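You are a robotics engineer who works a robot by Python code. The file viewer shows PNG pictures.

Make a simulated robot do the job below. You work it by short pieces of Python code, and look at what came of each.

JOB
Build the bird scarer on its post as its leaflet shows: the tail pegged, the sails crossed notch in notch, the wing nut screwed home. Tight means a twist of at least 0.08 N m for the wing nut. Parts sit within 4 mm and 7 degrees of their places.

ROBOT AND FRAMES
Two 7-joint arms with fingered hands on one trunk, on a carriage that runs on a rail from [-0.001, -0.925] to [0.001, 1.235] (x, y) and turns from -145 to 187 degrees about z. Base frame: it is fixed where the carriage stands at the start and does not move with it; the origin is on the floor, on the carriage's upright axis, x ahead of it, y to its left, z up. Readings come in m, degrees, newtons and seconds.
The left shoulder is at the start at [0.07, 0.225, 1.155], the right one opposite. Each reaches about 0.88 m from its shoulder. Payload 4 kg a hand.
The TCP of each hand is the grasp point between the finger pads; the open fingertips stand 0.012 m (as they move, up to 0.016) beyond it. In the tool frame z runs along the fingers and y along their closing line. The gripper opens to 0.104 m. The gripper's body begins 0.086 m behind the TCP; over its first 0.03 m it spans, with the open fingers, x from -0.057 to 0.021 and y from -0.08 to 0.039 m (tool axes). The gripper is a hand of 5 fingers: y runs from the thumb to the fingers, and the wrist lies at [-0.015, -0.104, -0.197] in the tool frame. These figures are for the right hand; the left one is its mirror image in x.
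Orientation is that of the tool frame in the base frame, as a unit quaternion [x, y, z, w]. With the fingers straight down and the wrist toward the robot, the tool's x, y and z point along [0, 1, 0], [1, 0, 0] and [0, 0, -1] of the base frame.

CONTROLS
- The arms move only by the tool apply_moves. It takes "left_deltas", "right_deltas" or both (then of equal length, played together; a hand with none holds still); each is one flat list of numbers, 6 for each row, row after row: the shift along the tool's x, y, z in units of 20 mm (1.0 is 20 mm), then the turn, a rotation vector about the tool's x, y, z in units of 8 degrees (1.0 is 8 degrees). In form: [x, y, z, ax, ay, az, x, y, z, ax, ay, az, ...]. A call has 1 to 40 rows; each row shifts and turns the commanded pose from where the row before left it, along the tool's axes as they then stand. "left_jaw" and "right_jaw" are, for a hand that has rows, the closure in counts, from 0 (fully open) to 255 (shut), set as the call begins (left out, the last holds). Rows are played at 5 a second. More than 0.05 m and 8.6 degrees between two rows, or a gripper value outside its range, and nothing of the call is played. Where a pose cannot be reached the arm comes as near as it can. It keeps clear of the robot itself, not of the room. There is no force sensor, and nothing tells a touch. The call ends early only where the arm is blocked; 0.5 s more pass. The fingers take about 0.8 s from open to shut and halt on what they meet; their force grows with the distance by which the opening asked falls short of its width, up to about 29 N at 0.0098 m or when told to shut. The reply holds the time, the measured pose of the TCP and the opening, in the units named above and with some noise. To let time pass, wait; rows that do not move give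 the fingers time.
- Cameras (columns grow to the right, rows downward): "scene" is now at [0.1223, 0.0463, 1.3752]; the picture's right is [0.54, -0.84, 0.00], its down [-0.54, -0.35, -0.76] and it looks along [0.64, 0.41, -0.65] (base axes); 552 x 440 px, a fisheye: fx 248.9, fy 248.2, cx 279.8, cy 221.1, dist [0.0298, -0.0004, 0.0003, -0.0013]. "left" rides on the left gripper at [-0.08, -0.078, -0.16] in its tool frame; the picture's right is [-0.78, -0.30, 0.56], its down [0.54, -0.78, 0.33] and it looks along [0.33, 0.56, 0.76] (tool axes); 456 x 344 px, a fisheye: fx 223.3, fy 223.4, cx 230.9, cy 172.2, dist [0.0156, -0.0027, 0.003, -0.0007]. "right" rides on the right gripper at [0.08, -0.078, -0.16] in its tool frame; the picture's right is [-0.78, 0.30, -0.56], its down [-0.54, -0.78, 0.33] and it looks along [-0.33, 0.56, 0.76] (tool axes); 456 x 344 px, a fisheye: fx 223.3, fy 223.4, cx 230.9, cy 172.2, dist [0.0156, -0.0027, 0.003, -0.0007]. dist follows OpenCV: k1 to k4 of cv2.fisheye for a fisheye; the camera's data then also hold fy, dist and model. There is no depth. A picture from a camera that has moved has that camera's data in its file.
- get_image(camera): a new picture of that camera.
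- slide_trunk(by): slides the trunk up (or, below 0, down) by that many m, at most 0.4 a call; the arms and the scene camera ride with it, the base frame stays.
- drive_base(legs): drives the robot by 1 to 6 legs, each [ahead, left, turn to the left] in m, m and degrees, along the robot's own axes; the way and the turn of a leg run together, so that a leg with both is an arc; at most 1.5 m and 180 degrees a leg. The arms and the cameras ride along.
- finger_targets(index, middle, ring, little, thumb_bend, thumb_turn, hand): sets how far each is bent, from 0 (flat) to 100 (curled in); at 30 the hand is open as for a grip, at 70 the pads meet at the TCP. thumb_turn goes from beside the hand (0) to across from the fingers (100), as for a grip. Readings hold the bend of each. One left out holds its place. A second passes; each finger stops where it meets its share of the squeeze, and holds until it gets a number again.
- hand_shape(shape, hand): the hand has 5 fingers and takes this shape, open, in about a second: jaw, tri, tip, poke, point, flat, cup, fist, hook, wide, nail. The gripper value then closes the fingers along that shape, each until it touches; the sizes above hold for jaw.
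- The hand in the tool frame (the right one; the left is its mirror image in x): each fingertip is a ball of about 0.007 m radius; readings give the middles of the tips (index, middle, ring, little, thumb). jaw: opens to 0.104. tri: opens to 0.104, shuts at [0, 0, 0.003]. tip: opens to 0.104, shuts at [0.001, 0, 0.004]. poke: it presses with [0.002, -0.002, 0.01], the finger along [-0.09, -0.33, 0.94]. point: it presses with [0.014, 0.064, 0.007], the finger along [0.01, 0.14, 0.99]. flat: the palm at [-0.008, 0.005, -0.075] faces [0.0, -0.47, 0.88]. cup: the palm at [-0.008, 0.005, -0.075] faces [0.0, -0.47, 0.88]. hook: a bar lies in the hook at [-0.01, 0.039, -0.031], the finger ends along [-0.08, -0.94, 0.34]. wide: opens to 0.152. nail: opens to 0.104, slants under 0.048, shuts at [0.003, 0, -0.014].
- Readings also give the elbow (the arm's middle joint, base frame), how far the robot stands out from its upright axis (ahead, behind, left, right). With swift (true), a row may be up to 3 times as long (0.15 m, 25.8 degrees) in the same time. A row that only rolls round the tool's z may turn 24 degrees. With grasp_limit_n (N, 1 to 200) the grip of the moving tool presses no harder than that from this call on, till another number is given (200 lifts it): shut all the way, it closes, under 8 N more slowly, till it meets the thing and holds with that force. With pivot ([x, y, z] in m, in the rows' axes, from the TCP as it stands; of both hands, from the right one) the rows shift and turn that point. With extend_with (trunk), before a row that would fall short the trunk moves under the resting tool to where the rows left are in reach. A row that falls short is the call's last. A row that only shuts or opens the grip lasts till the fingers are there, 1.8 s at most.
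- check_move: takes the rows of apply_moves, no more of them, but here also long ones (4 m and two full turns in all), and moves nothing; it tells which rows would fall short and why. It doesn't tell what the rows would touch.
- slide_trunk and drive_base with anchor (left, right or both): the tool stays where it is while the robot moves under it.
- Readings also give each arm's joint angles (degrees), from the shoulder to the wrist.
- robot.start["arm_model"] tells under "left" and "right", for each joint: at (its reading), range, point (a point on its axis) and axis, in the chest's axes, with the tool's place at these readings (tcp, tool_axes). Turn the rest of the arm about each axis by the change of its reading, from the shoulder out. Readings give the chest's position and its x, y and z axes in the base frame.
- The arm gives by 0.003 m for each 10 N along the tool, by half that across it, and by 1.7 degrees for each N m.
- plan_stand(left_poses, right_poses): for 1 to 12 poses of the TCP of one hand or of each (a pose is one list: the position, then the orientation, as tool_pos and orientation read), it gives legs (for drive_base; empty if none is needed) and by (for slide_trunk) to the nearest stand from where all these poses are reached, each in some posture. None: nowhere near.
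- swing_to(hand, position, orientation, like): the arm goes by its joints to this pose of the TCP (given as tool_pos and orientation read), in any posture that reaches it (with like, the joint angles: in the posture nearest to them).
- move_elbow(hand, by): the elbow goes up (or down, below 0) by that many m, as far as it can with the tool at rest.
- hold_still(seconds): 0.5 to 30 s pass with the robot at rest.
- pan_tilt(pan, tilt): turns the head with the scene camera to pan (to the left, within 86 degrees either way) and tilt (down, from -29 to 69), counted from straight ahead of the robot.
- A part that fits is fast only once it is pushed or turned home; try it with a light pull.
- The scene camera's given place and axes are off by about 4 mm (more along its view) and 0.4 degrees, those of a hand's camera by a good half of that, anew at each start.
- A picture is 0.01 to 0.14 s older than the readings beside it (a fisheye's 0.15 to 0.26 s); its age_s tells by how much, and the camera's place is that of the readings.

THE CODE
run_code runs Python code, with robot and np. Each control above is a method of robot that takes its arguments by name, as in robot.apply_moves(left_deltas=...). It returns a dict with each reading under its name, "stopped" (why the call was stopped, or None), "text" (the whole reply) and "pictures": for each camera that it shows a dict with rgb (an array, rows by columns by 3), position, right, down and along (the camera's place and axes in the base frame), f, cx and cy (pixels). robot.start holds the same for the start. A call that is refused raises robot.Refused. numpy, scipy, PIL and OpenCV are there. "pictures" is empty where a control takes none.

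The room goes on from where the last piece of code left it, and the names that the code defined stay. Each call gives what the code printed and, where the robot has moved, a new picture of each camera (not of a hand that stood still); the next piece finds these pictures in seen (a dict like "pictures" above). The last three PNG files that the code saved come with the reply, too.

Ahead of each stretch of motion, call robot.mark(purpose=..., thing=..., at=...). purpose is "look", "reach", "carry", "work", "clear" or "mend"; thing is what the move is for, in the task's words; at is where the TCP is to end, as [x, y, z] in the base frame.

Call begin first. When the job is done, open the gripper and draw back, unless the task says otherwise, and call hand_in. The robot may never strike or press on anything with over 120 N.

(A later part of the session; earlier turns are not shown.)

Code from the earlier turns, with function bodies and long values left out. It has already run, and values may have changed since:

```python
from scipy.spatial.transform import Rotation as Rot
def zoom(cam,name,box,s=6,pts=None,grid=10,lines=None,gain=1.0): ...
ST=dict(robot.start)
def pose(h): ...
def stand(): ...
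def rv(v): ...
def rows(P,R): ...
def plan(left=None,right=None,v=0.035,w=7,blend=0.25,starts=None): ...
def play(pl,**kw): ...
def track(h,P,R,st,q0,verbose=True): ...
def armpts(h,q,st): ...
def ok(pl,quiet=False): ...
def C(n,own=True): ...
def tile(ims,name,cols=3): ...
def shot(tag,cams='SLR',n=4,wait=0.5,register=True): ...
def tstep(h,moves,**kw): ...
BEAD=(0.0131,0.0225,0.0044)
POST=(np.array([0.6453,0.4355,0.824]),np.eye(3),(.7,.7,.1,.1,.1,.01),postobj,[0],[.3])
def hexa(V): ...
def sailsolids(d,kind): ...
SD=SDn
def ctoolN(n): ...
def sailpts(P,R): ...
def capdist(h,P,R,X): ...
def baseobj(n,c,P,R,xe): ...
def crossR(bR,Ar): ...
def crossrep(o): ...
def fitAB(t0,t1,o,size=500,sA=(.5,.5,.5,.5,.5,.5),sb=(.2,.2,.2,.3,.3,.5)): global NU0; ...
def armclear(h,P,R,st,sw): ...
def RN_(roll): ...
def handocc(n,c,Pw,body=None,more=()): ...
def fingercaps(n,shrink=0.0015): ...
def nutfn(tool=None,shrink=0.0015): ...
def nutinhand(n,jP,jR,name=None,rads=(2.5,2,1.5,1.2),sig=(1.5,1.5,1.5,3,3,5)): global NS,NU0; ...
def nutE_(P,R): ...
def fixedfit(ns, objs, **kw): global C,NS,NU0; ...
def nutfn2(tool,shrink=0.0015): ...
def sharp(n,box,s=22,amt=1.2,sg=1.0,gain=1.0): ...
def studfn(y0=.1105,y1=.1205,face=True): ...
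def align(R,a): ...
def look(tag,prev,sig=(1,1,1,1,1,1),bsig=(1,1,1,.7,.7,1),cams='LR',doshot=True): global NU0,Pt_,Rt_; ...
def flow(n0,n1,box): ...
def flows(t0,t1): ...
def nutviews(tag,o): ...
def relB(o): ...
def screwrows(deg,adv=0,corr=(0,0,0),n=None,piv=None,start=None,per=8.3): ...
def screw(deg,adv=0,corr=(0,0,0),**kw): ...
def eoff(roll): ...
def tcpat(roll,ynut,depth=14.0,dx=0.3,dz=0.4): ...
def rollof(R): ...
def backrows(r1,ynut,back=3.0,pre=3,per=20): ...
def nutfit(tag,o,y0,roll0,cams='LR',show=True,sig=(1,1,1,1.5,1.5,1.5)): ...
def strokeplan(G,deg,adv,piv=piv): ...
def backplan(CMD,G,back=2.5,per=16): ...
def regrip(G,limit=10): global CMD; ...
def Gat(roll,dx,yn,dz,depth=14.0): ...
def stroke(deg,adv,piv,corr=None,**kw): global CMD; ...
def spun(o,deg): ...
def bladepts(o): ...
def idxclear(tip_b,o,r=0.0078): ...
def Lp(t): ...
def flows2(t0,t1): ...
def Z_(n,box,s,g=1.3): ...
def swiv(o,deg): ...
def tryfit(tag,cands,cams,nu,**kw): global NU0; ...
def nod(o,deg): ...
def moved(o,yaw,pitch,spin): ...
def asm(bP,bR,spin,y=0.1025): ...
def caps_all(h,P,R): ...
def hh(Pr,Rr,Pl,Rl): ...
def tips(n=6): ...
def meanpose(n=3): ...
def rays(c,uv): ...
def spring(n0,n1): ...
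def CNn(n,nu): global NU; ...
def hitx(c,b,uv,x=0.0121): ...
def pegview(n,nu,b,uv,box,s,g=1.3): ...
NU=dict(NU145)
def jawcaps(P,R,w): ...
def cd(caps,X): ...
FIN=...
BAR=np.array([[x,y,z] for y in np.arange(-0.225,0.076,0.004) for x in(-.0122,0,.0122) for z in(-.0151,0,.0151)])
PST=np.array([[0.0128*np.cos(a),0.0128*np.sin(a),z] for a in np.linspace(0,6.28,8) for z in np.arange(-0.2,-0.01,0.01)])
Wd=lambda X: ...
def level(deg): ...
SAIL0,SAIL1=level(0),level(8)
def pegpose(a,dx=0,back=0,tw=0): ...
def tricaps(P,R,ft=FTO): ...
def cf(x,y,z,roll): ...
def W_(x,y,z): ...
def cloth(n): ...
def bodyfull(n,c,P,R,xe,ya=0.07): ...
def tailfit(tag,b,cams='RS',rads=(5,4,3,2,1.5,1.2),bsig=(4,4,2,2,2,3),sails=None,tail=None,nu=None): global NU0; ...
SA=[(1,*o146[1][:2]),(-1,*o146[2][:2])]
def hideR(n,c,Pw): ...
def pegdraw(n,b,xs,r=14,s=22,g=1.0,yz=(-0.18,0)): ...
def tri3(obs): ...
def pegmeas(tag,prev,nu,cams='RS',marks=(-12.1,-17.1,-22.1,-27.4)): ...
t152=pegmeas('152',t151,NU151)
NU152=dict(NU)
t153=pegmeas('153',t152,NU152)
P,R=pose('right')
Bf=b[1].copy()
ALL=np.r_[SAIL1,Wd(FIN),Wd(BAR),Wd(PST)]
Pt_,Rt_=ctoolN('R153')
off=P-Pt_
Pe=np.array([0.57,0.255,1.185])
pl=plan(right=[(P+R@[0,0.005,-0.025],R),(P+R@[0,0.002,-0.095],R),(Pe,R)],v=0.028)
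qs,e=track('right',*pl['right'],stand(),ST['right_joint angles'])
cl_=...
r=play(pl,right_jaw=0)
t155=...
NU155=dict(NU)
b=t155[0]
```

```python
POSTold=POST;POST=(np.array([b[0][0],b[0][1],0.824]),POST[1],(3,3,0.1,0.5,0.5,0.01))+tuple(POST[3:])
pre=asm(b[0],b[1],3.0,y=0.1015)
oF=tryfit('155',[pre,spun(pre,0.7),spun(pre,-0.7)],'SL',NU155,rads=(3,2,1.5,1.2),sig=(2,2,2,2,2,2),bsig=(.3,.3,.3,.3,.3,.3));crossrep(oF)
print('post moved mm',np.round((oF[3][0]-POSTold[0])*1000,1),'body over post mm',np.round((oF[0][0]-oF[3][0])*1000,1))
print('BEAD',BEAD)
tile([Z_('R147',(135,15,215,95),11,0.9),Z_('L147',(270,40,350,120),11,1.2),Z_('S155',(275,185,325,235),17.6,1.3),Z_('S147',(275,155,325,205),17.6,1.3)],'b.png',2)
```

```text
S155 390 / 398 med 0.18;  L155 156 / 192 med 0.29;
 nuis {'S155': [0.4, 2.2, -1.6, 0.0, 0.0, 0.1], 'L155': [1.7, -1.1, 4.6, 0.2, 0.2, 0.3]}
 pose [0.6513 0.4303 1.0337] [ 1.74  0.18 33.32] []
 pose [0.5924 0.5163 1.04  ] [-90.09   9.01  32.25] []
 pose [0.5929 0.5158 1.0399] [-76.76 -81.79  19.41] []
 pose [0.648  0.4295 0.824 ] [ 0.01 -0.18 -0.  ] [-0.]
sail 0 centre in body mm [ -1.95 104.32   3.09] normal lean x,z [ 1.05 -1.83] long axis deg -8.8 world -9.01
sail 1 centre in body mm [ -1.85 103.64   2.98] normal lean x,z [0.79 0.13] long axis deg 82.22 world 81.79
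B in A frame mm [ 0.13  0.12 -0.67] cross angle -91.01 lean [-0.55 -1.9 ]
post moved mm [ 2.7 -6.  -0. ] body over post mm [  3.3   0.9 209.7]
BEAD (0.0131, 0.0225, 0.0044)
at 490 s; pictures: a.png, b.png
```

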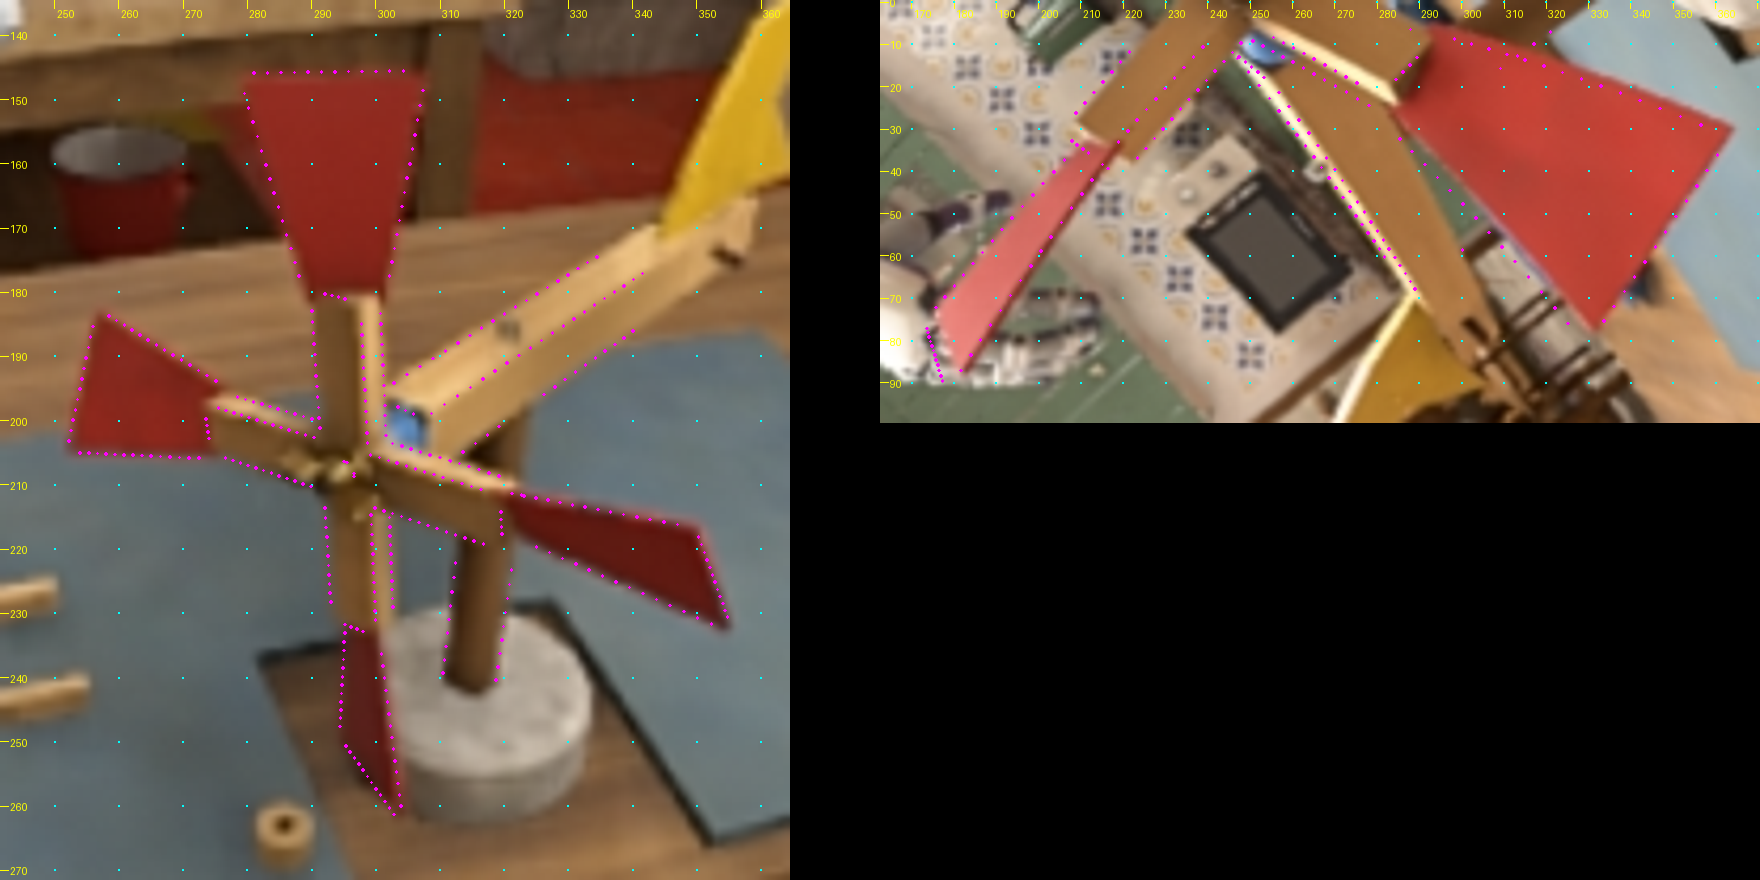

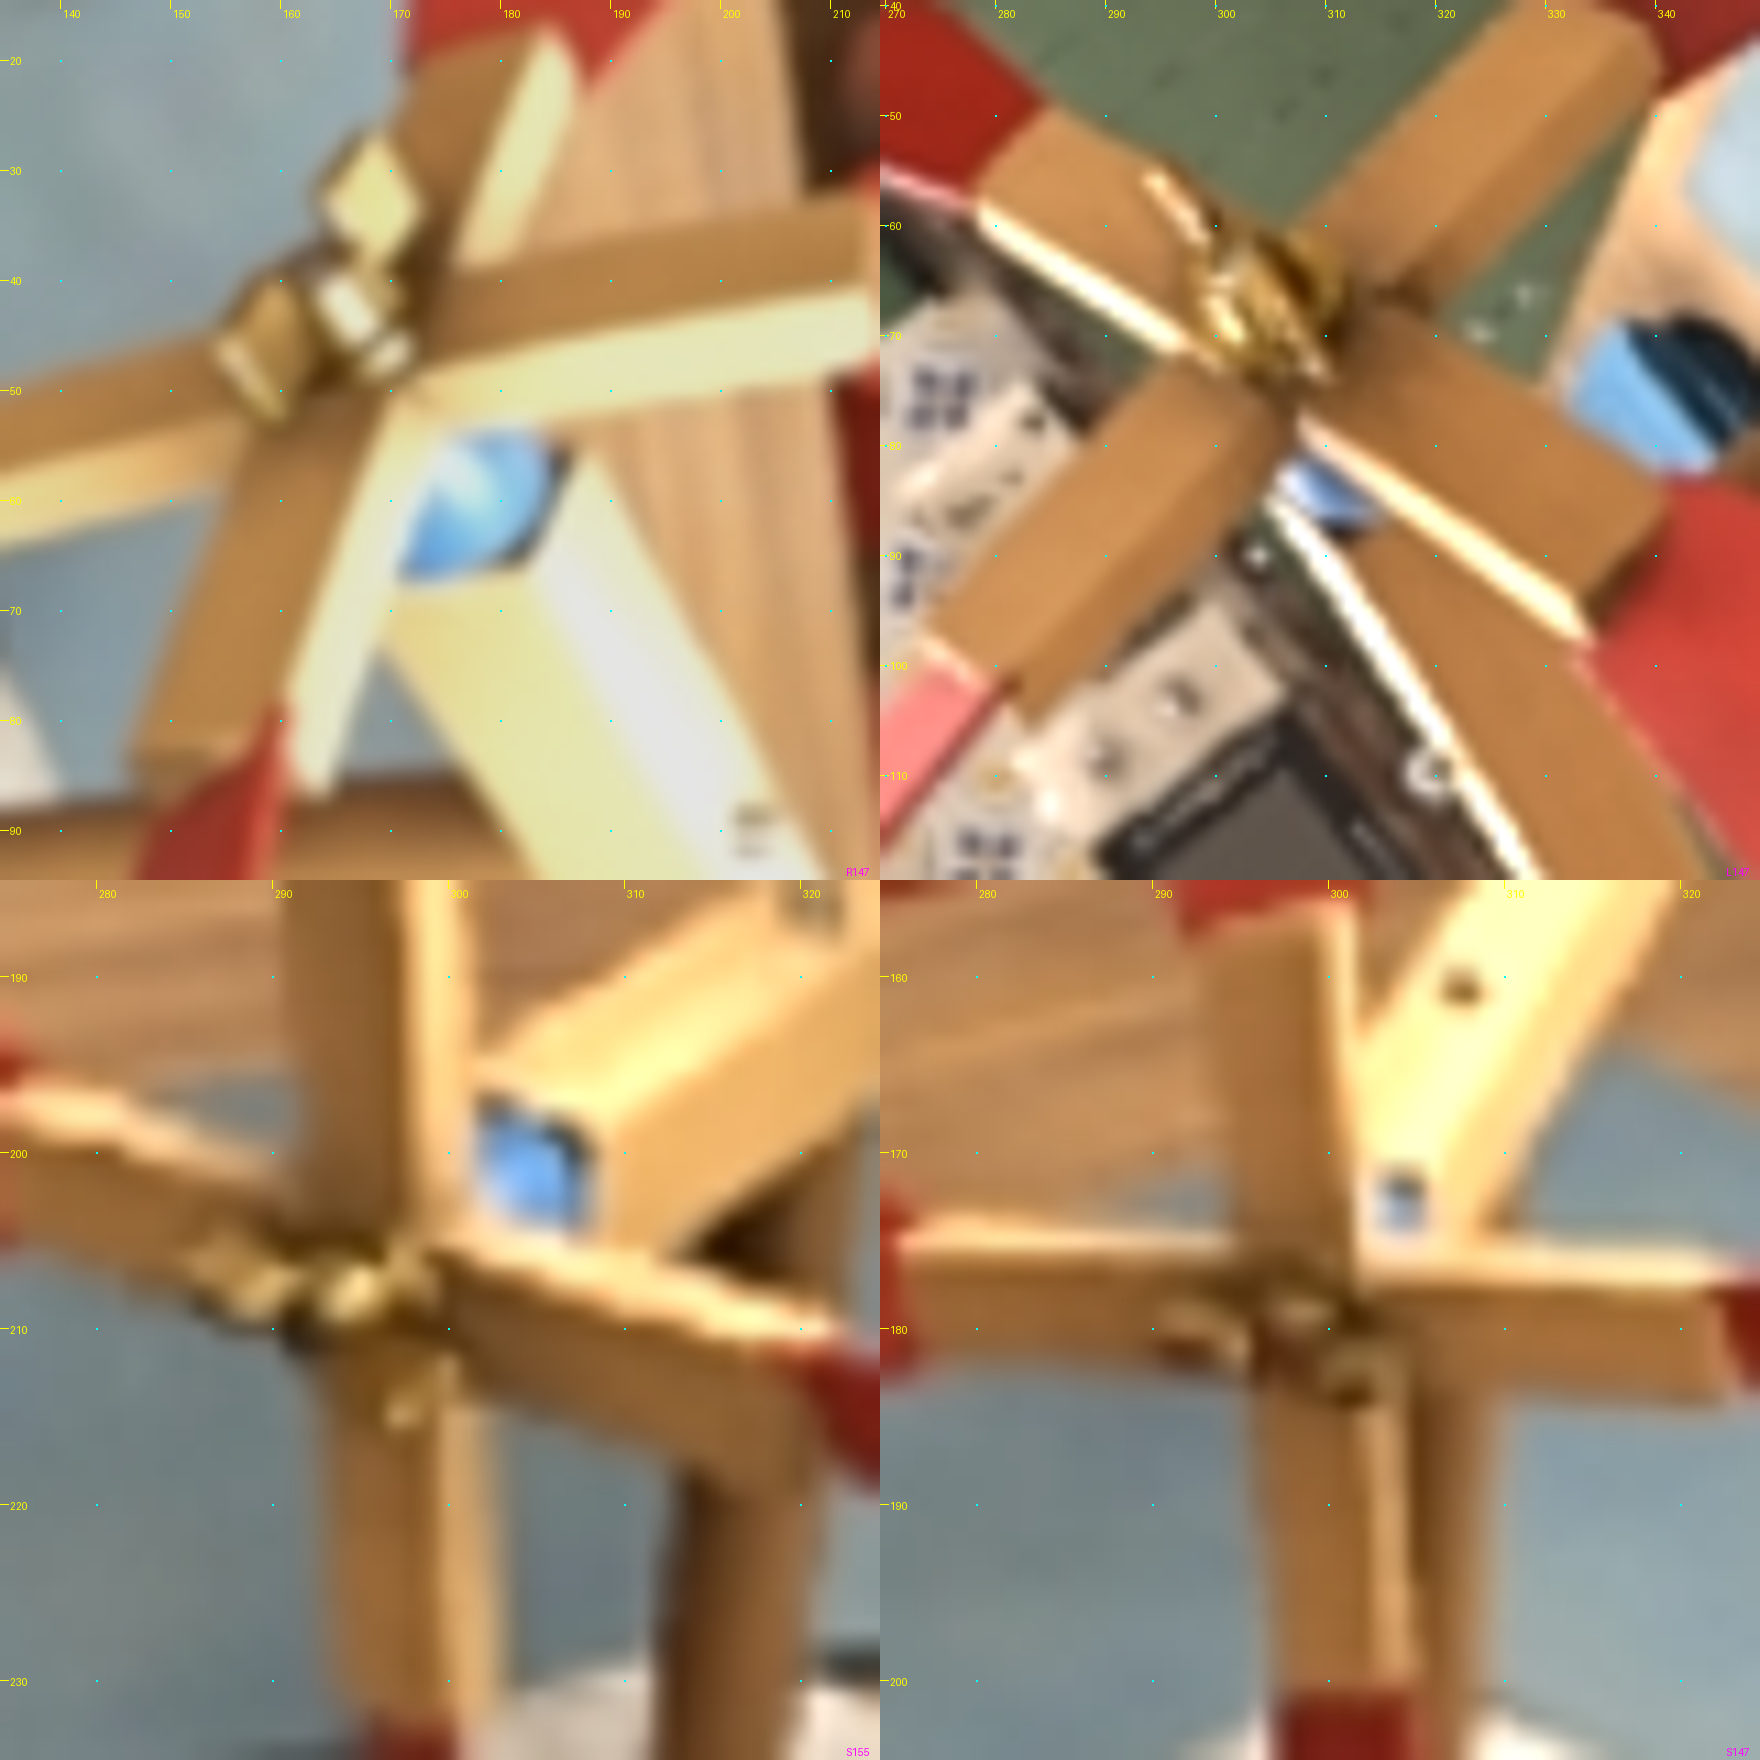

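```python
POST=(np.array([0.6495,0.4305,0.824]),POST[1],(2,2,0.1,0.3,0.3,0.01))+tuple(POST[3:])
bR=Rot.from_euler('xyz',[2.0,-0.4,34.6],degrees=True).as_matrix();bP=np.array([0.6508,0.4306,1.034])
for sp in (3,8):
    pre=asm(bP,bR,sp,y=0.103)
    o147=tryfit('147',[pre,spun(pre,0.5),spun(pre,-0.5)],'SLR',{},rads=(5,4,3,2,1.5,1.2),sig=(2,2,2,3,3,3),bsig=(1,1,1,1,1,1));crossrep(o147)
NU147=dict(NU)
tile([Z_('S'+t,(245,140,365,268),5,1.2) for t in ('148','149','151','152','153','155')],'b.png',3)
for t in ('149','151','152','153','155'): print(t,'near blade',flow('S148','S'+t,(322,205,360,238)),'far blade',flow('S148','S'+t,(248,178,278,210)),'top',flow('S148','S'+t,(275,140,312,182)))
```

```text
S147 372 / 385 med 0.19;  L147 380 / 393 med 0.2;  R147 360 / 371 med 0.29;
 nuis {'S147': [0.3, 0.2, -0.1, -0.0, -0.0, 0.0], 'L147': [-0.4, -3.3, 2.5, -0.0, -0.3, 0.3], 'R147': [-2.8, -0.1, 2.3, 0.1, 0.1, -0.2]}
 pose [0.6498 0.4307 1.0351] [ 1.97 -2.74 34.83] []
 pose [0.5929 0.5151 1.0368] [-91.05   7.36  33.93] []
 pose [0.5927 0.5146 1.0371] [-74.78 -81.43  18.49] []
 pose [0.6504 0.4302 0.824 ] [0.08 0.11 0.  ] [-0.4]
sail 0 centre in body mm [  1.59 101.8   -1.89] normal lean x,z [ 0.71 -3.05] long axis deg -10.07 world -7.36
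sail 1 centre in body mm [  1.11 101.53  -1.55] normal lean x,z [1.38 0.2 ] long axis deg 79.04 world 81.43
B in A frame mm [-0.53 -0.24 -0.29] cross angle -89.09 lean [ 0.09 -3.32]
  S147 375 / 390 med 0.19;  L147 386 / 398 med 0.2;  R147 359 / 373 med 0.29;
 nuis {'S147': [0.2, 0.3, -0.2, -0.0, -0.0, 0.0], 'L147': [-0.5, -3.0, 2.3, -0.0, -0.3, 0.3], 'R147': [-2.7, -0.2, 2.0, 0.1, 0.1, -0.2]}
 pose [0.6499 0.4308 1.0348] [ 2.28 -2.09 35.1 ] []
 pose [0.5929 0.515  1.0369] [-91.07   7.34  33.95] []
 pose [0.5927 0.5145 1.0373] [-74.81 -81.42  18.49] []
 pose [0.6504 0.4301 0.824 ] [0.02 0.13 0.  ] [-0.4]
sail 0 centre in body mm [  1.89 101.65  -2.02] normal lean x,z [ 0.97 -3.38] long axis deg -9.37 world -7.34
sail 1 centre in body mm [  1.42 101.34  -1.64] normal lean x,z [ 1.66 -0.1 ] long axis deg 79.7 world 81.42
B in A frame mm [-0.51 -0.27 -0.34] cross angle -89.06 lean [ 0.15 -3.35]
149 near blade [-0.02 -0.22] far blade [0.06 0.05] top [0.18 0.06]
151 near blade [-0.29 -0.63] far blade [0.29 1.15] top [-0.11  0.59]
152 near blade [-0.67 -0.67] far blade [0.29 0.96] top [-0.17  0.41]
153 near blade [-1.39 -0.75] far blade [0.28 0.47] top [-0.59  0.17]
155 near blade [-1.52 -1.3 ] far blade [0.21 0.01] top [-0.64 -0.23]
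at 490 s; pictures: a.png, b.png
```

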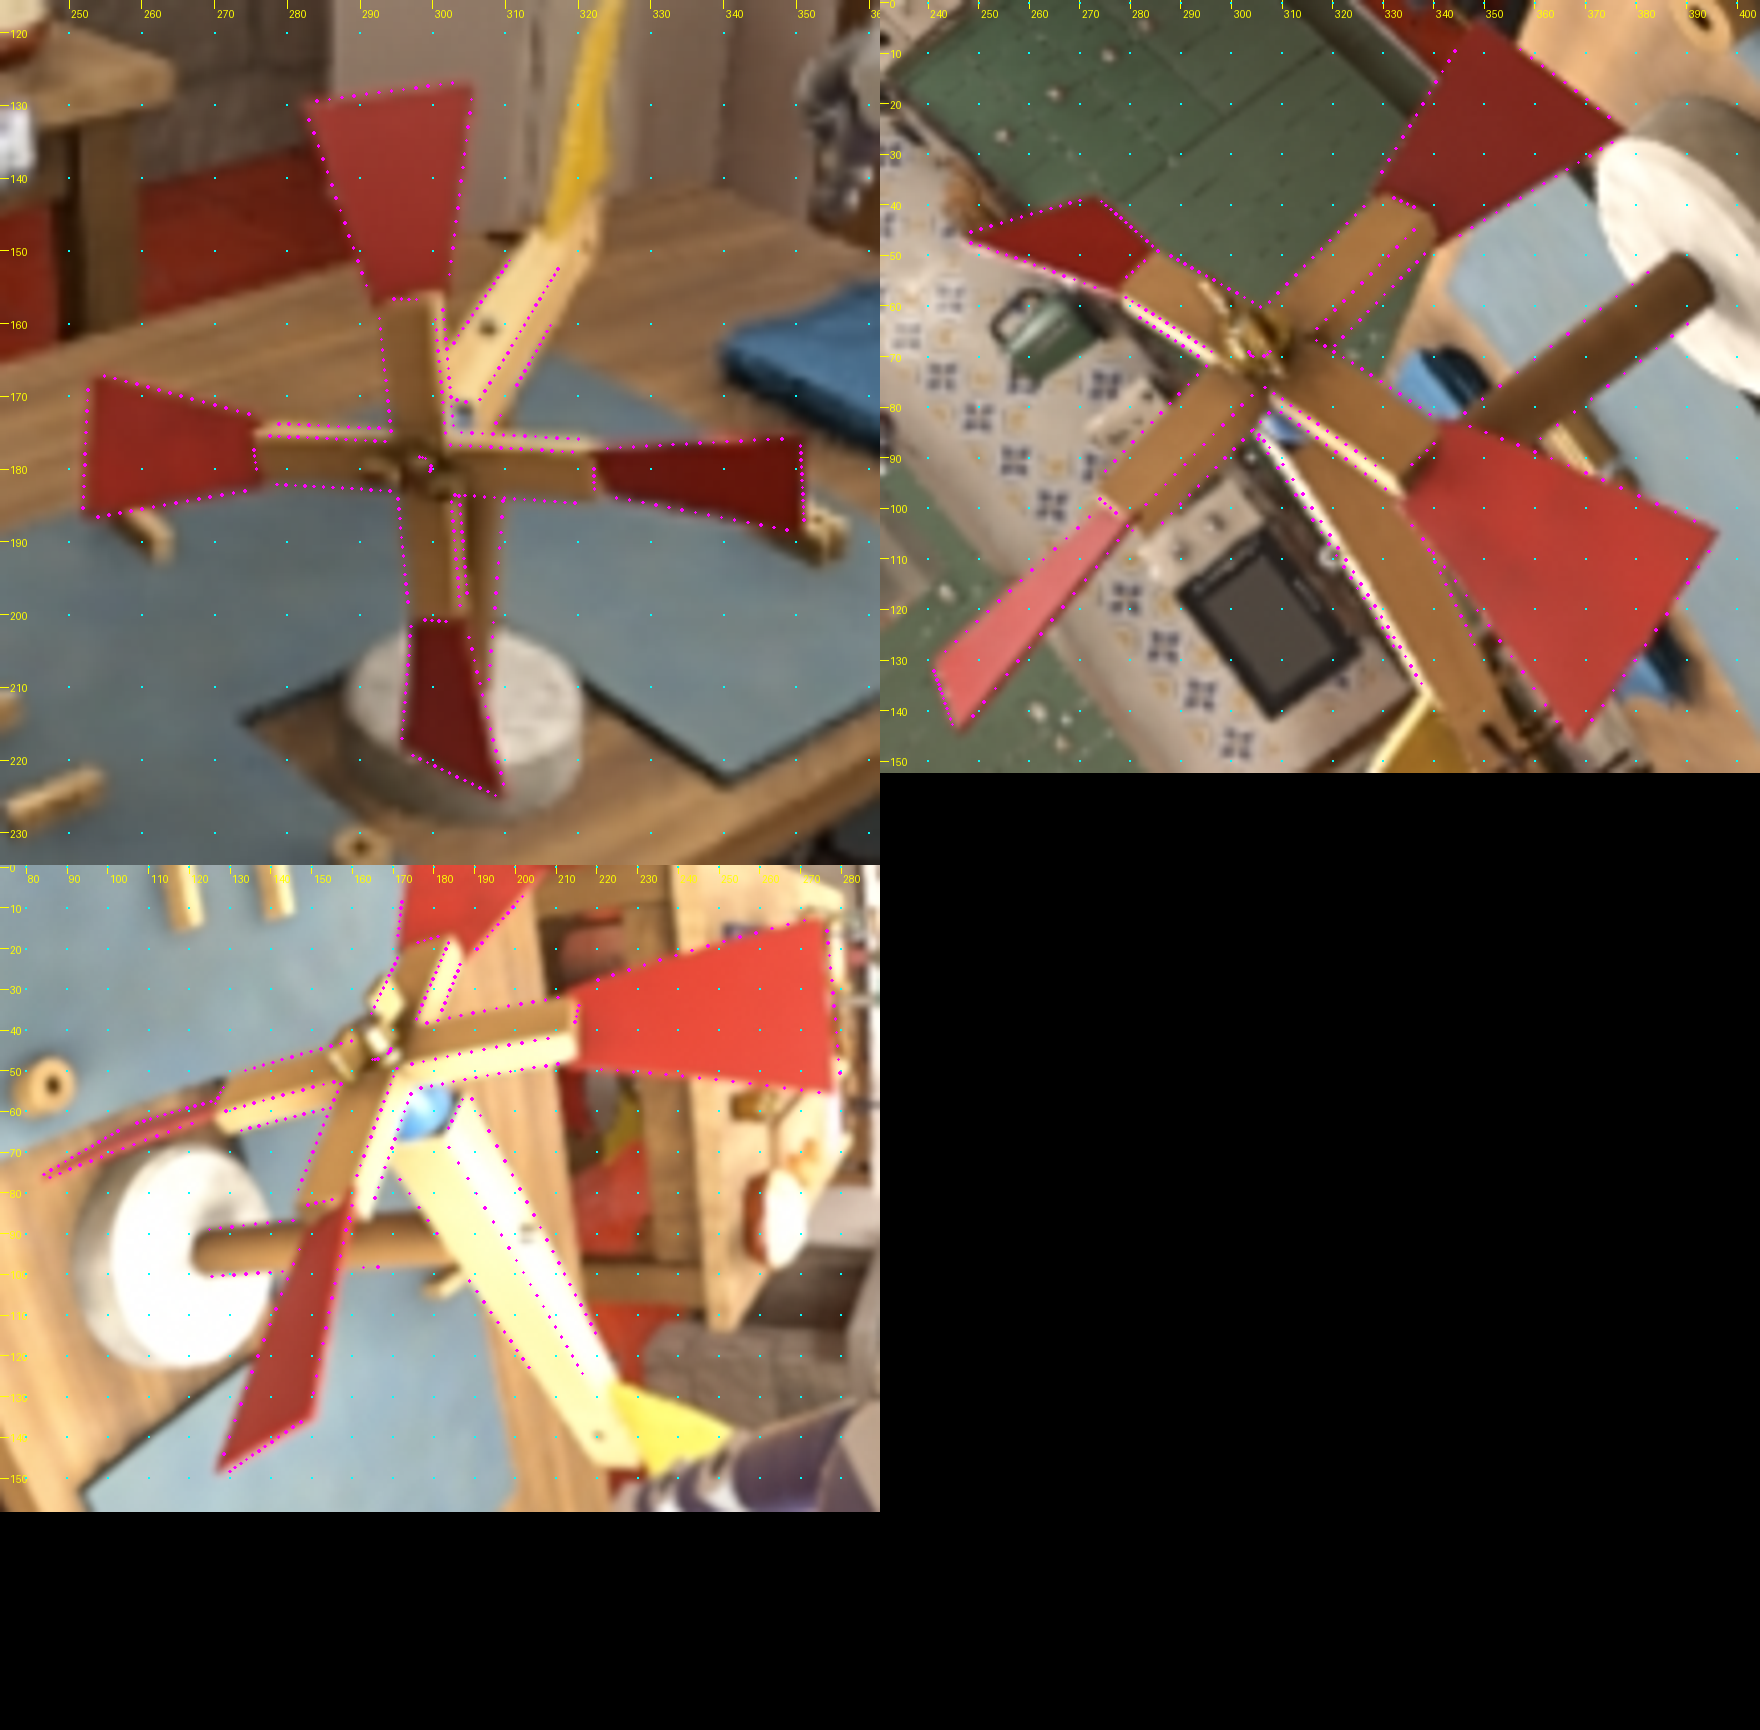

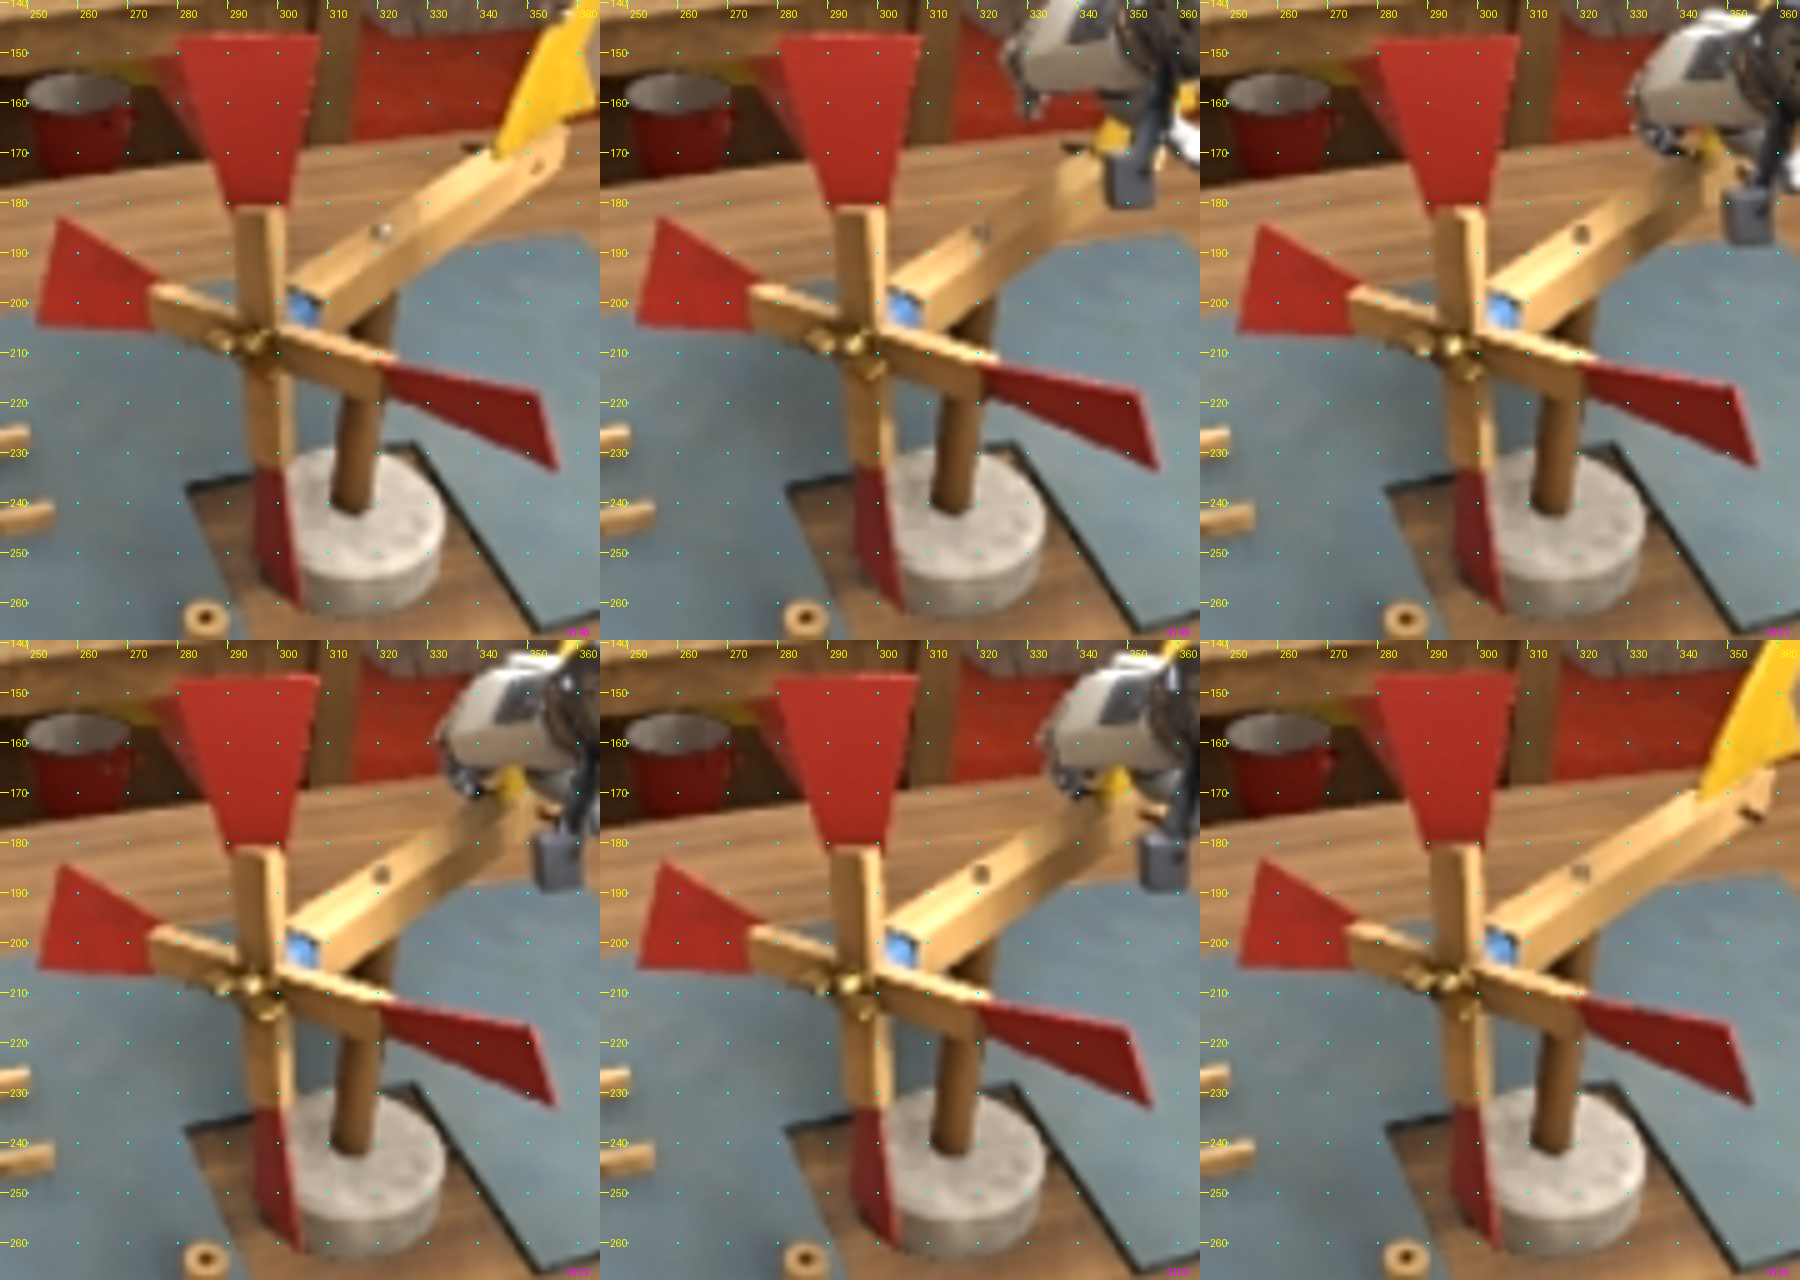

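```python
c0=spun(swiv([x[:2] for x in o147[:3]],-1.5),-0.7);c0[0]=(c0[0][0],Rot.from_euler('xyz',[2.0,-0.3,33.4],degrees=True).as_matrix())
nu={'S':np.zeros(6),'L':NU155['L155'] if 'L155' in NU155 else np.zeros(6)}
oF=tryfit('155',[c0,spun(c0,0.3),spun(c0,-0.3)],'SL',nu,rads=(4,3,2,1.5,1.2),sig=(1.5,1.5,1.5,1.5,1.5,1.5),bsig=(1,1,1,.5,.5,.5));crossrep(oF);NUF=dict(NU)
Plt,Rlt=ctoolN('L155');Pl,Rl=pose('left');offL=Pl-Plt;print('left reading-true',np.round(offL*1000,1))
Bf=oF[0][1].copy();ub=Bf[:,1].copy();AX=-ub;Bw=oF[2];Aw=oF[1];Cc=(Aw[0]+Bw[0])/2
hub,bl,m=sailsolids(SD,-1)
for H in bl:
    V=(H[0]@Bw[1].T+Bw[0]-Cc)@Bf*1000
    if V[:,2].mean()>0: print(np.round(V,1).tolist())
print('left in cross frame',np.round(Bf.T@(Plt-Cc)*1000),np.round(Bf.T@Rlt,2),ST['left_fingertips'])
```

```text
S155 401 / 410 med 0.18;  L155 182 / 189 med 0.21;
 nuis {'S155': [-0.4, 1.2, 0.0, 0.0, 0.0, 0.0], 'L155': [-0.2, -4.8, 0.4, -0.2, -0.0, 0.2]}
 pose [0.6503 0.4307 1.0345] [ 2.16  0.48 33.6 ] []
 pose [0.594  0.5174 1.0378] [-90.53   9.11  32.25] []
 pose [0.5941 0.5169 1.0374] [-75.7  -81.64  18.69] []
 pose [0.6493 0.4304 0.824 ] [ 0.01 -0.01 -0.  ] [-0.1]
sail 0 centre in body mm [  1.07 103.32  -0.58] normal lean x,z [ 1.27 -2.67] long axis deg -8.57 world -9.11
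sail 1 centre in body mm [  0.81 102.88  -0.89] normal lean x,z [ 0.73 -0.1 ] long axis deg 82.4 world 81.64
B in A frame mm [-0.2   0.36 -0.43] cross angle -90.97 lean [-0.92 -2.46]
left reading-true [-1.3 -2.9  2.8]
[[-3.3, -7.4, 66.9], [-4.0, -6.0, 67.0], [21.2, 5.6, 63.6], [20.5, 6.9, 63.7], [-7.8, -15.7, 152.2], [-8.5, -14.3, 152.3], [47.9, 13.9, 144.8], [47.2, 15.2, 144.9]]
left in cross frame [213.  47. 149.] [[-0.04 -0.93  0.36]
 [ 0.09 -0.36 -0.93]
 [ 0.99 -0.01  0.1 ]] [[-0.0085, 0.0548, 0.0044], [0.0091, 0.0587, 0.0031], [0.0254, -0.0072, -0.0557], [0.0358, -0.0075, -0.0622], [0.0003, -0.0595, 0.0021]]
at 490 s; pictures: a.png
```

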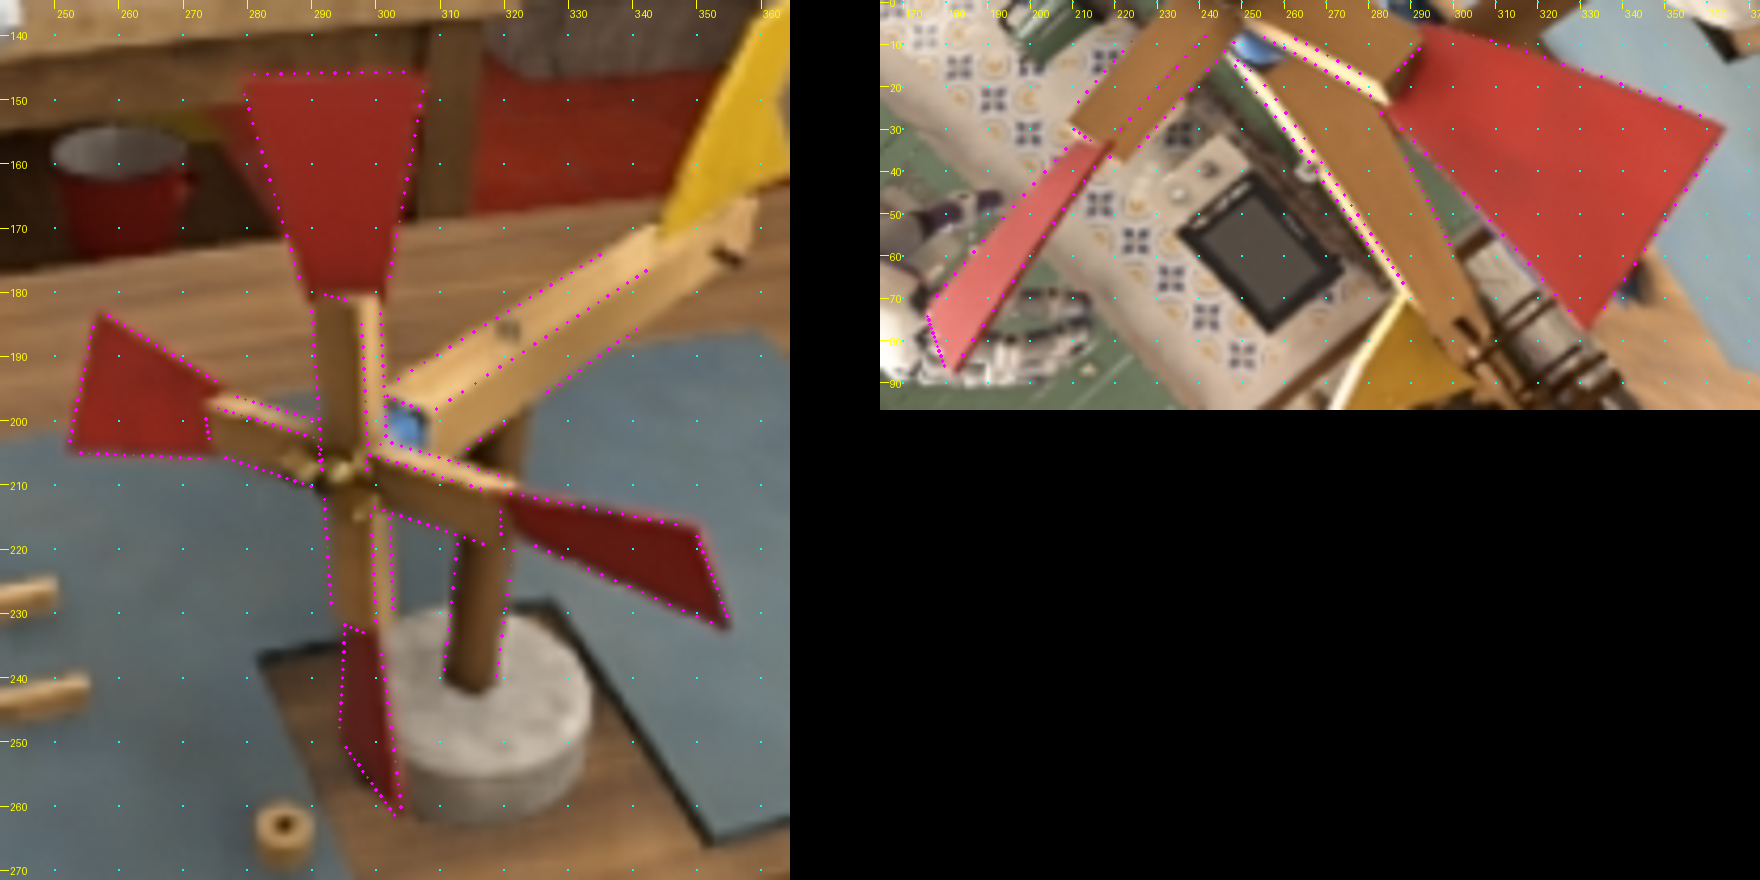

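```python
Rn_=rv(Bf[:,2]*-26)@Rlt;tipm=np.array([0.0091,0.0587,0.0031]);print(np.round(Bf.T@Rn_,2))
def tcp_for(x,y,z): return Cc+Bf@np.array([x,y,z])*1e-3-Rn_@tipm+offL
Rn_r=Rl@Rlt.T@Rn_
xs=[48.5,43,37,31,26,22.5,20,18.7,18.3,18.3,20,23,26,29,33,40]
p1=plan(left=[(tcp_for(56,6,125),Rn_r)],v=0.022,w=6)
Ps=list(p1['left'][0][:-1])+[tcp_for(x,6,125) for x in [55]+xs];Rs=list(p1['left'][1][:-1])+[Rn_r]*(len(xs)+1)
pl={'left':(np.array(Ps),np.array(Rs))};print(ok(pl))
O=oF[0][0].copy();SAILN=np.r_[sailpts(*Aw[:2]),sailpts(*Bw[:2])];REST=np.r_[SAILN[((SAILN-Cc)@Bf)[:,2]<0.06],Wd(FIN),Wd(BAR),Wd(PST)]
ql,e=track('left',*pl['left'],stand(),ST['left_joint angles']);print(e,np.round(ql[-8]))
cl_=[(cd(caps_all('left',p_-offL,r_),REST),cd(caps_all('left',p_-offL,r_),SAILN),np.round(armpts('left',q_,stand())[3][2],2)) for p_,r_,q_ in zip(*pl['left'],ql)];print(cl_)
rr=rows(*pl['left']);print(len(rr),np.linalg.norm(rr[:,:3],axis=1).max()*20,np.linalg.norm(rr[:,3:],axis=1).max()*8)
assert ok(pl,True) and min(c_[0] for c_ in cl_)>25
robot.mark(purpose='mend',thing='sails',at=Ps[-1].tolist())
r=play(pl);print(r['stopped'])
shot('156','SLR',wait=1.5)
c0=[x[:2] for x in oF[:3]]
o156=tryfit('156',[spun(c0,8),spun(c0,7),spun(c0,9)],'SL',NUF,rads=(6,5,4,3,2,1.5,1.2),sig=(1.5,1.5,1.5,3,3,3),bsig=(1,1,1,.5,.5,1));crossrep(o156);NU156=dict(NU)
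```

```text
[[ 0.   -1.   -0.09]
 [ 0.1   0.09 -0.99]
 [ 0.99 -0.01  0.1 ]]
left 24 rows ok
True
4.20995302304383e-08 [  61.    5.  -25.   65.  109.  -69. -150.]
[(130, 90, np.float64(1.01)), (128, 83, np.float64(1.01)), (124, 70, np.float64(1.01)), (111, 54, np.float64(1.01)), (96, 39, np.float64(1.02)), (81, 25, np.float64(1.02)), (66, 15, np.float64(1.02)), (55, 5, np.float64(1.03)), (50, 0, np.float64(1.03)), (46, -4, np.float64(1.03)), (44, -4, np.float64(1.02)), (42, -3, np.float64(1.02)), (41, -1, np.float64(1.02)), (40, 2, np.float64(1.01)), (40, 4, np.float64(1.01)), (40, 6, np.float64(1.01)), (40, 7, np.float64(1.01)), (40, 7, np.float64(1.01)), (40, 7, np.float64(1.01)), (40, 6, np.float64(1.01)), (40, 4, np.float64(1.01)), (40, 2, np.float64(1.01)), (40, 0, np.float64(1.01)), (41, -2, np.float64(1.02)), (43, -3, np.float64(1.02))]
24 17.620680003108514 4.062500000000005
left at [0.6778 0.5673 1.1559] err mm [ 1.2 -0.9  0.2] deg [0.2 0.4 0.1] w 0.1028 q [  63.    4.  -21.   60.  107.  -73. -152.]
None
S156 1230 [-2.07  0.75  0.59  0.06  0.   -0.04] [0.39 0.17 0.26 0.01 0.01 0.01]
L156 57 [ 0.01  0.02  0.36 -0.04 -0.07  0.01] [0.97 0.94 0.99 0.04 0.05 0.04]
R156 732 [-1.06 -2.76  0.18 -0.02  0.07 -0.09] [0.29 0.23 0.34 0.01 0.01 0.01]
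  S156 403 / 405 med 0.18;  L156 337 / 363 med 0.27;
 nuis {'S156': [0.7, 0.3, -0.6, 0.0, 0.0, 0.0], 'L156': [0.1, -4.4, 2.5, -0.1, -0.3, 0.4]}
 pose [0.6509 0.4304 1.0341] [ 1.58 -0.18 32.85] []
 pose [0.5943 0.5174 1.0373] [-90.58   3.57  32.84] []
 pose [0.594  0.5173 1.0381] [-40.76 -86.57 -15.59] []
 pose [0.6492 0.4306 0.824 ] [0.02 0.09 0.  ] [-0.2]
sail 0 centre in body mm [ -0.41 103.86   0.32] normal lean x,z [-0.03 -2.16] long axis deg -3.75 world -3.57
sail 1 centre in body mm [ -0.67 103.92   1.14] normal lean x,z [-0.74  1.02] long axis deg 87.54 world 86.57
B in A frame mm [-0.31 -0.8   0.03] cross angle -91.29 lean [-0.92 -3.12]
at 509 s; pictures: scene, left, a.png
```

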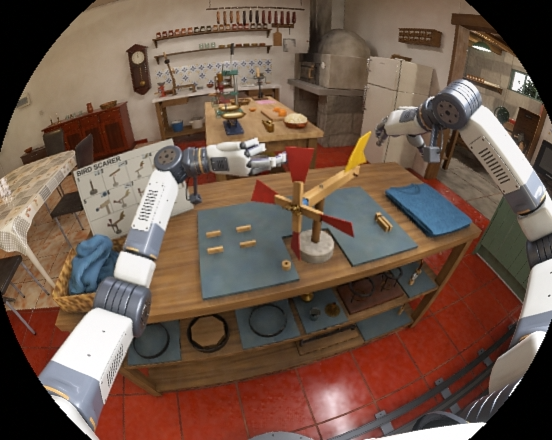

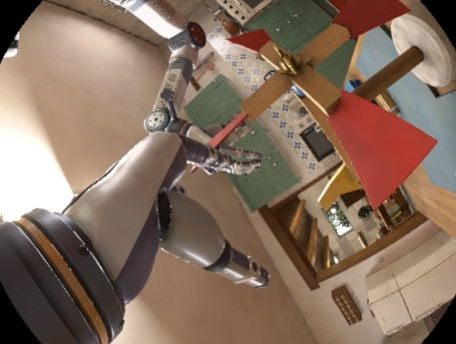

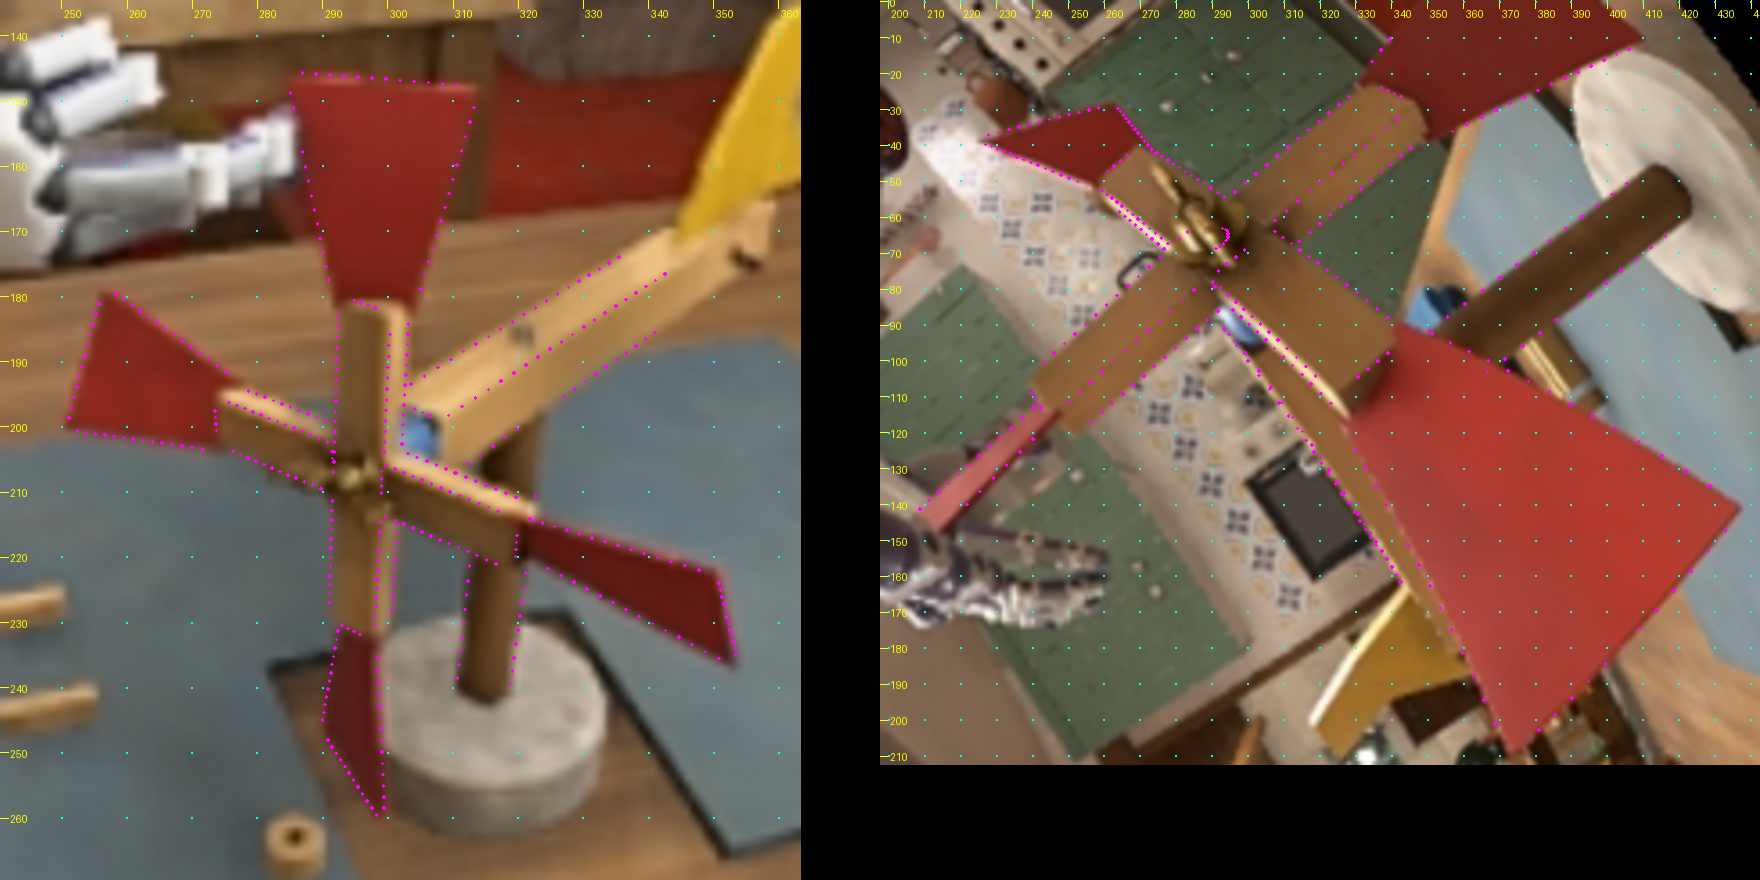

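```python
Plt,Rlt=ctoolN('L156');B_=o156[2]
for H in bl:
    V=H[0]@B_[1].T+B_[0]
    if V[:,2].mean()>B_[0][2]:
        a_,b_=(V[2]+V[3])/2,(V[6]+V[7])/2
        for i in (0,1):
            T_=Plt+Rlt@np.array(ST['left_fingertips'][i]);t=np.clip((T_-a_)@(b_-a_)/((b_-a_)@(b_-a_)),0,1);print(i,'tip from edge (cross frame)',np.round(Bf.T@(T_-a_-t*(b_-a_))*1000,1))
tile([Z_('S156',(265,135,315,185),16,1.0),Z_('L156',(175,110,245,180),11.4,1.3)],'a.png',2)
```

```text
0 tip from edge (cross frame) [19.2 -8.5 -3.4]
1 tip from edge (cross frame) [12.  -6.6 -2. ]
at 509 s; pictures: a.png
```

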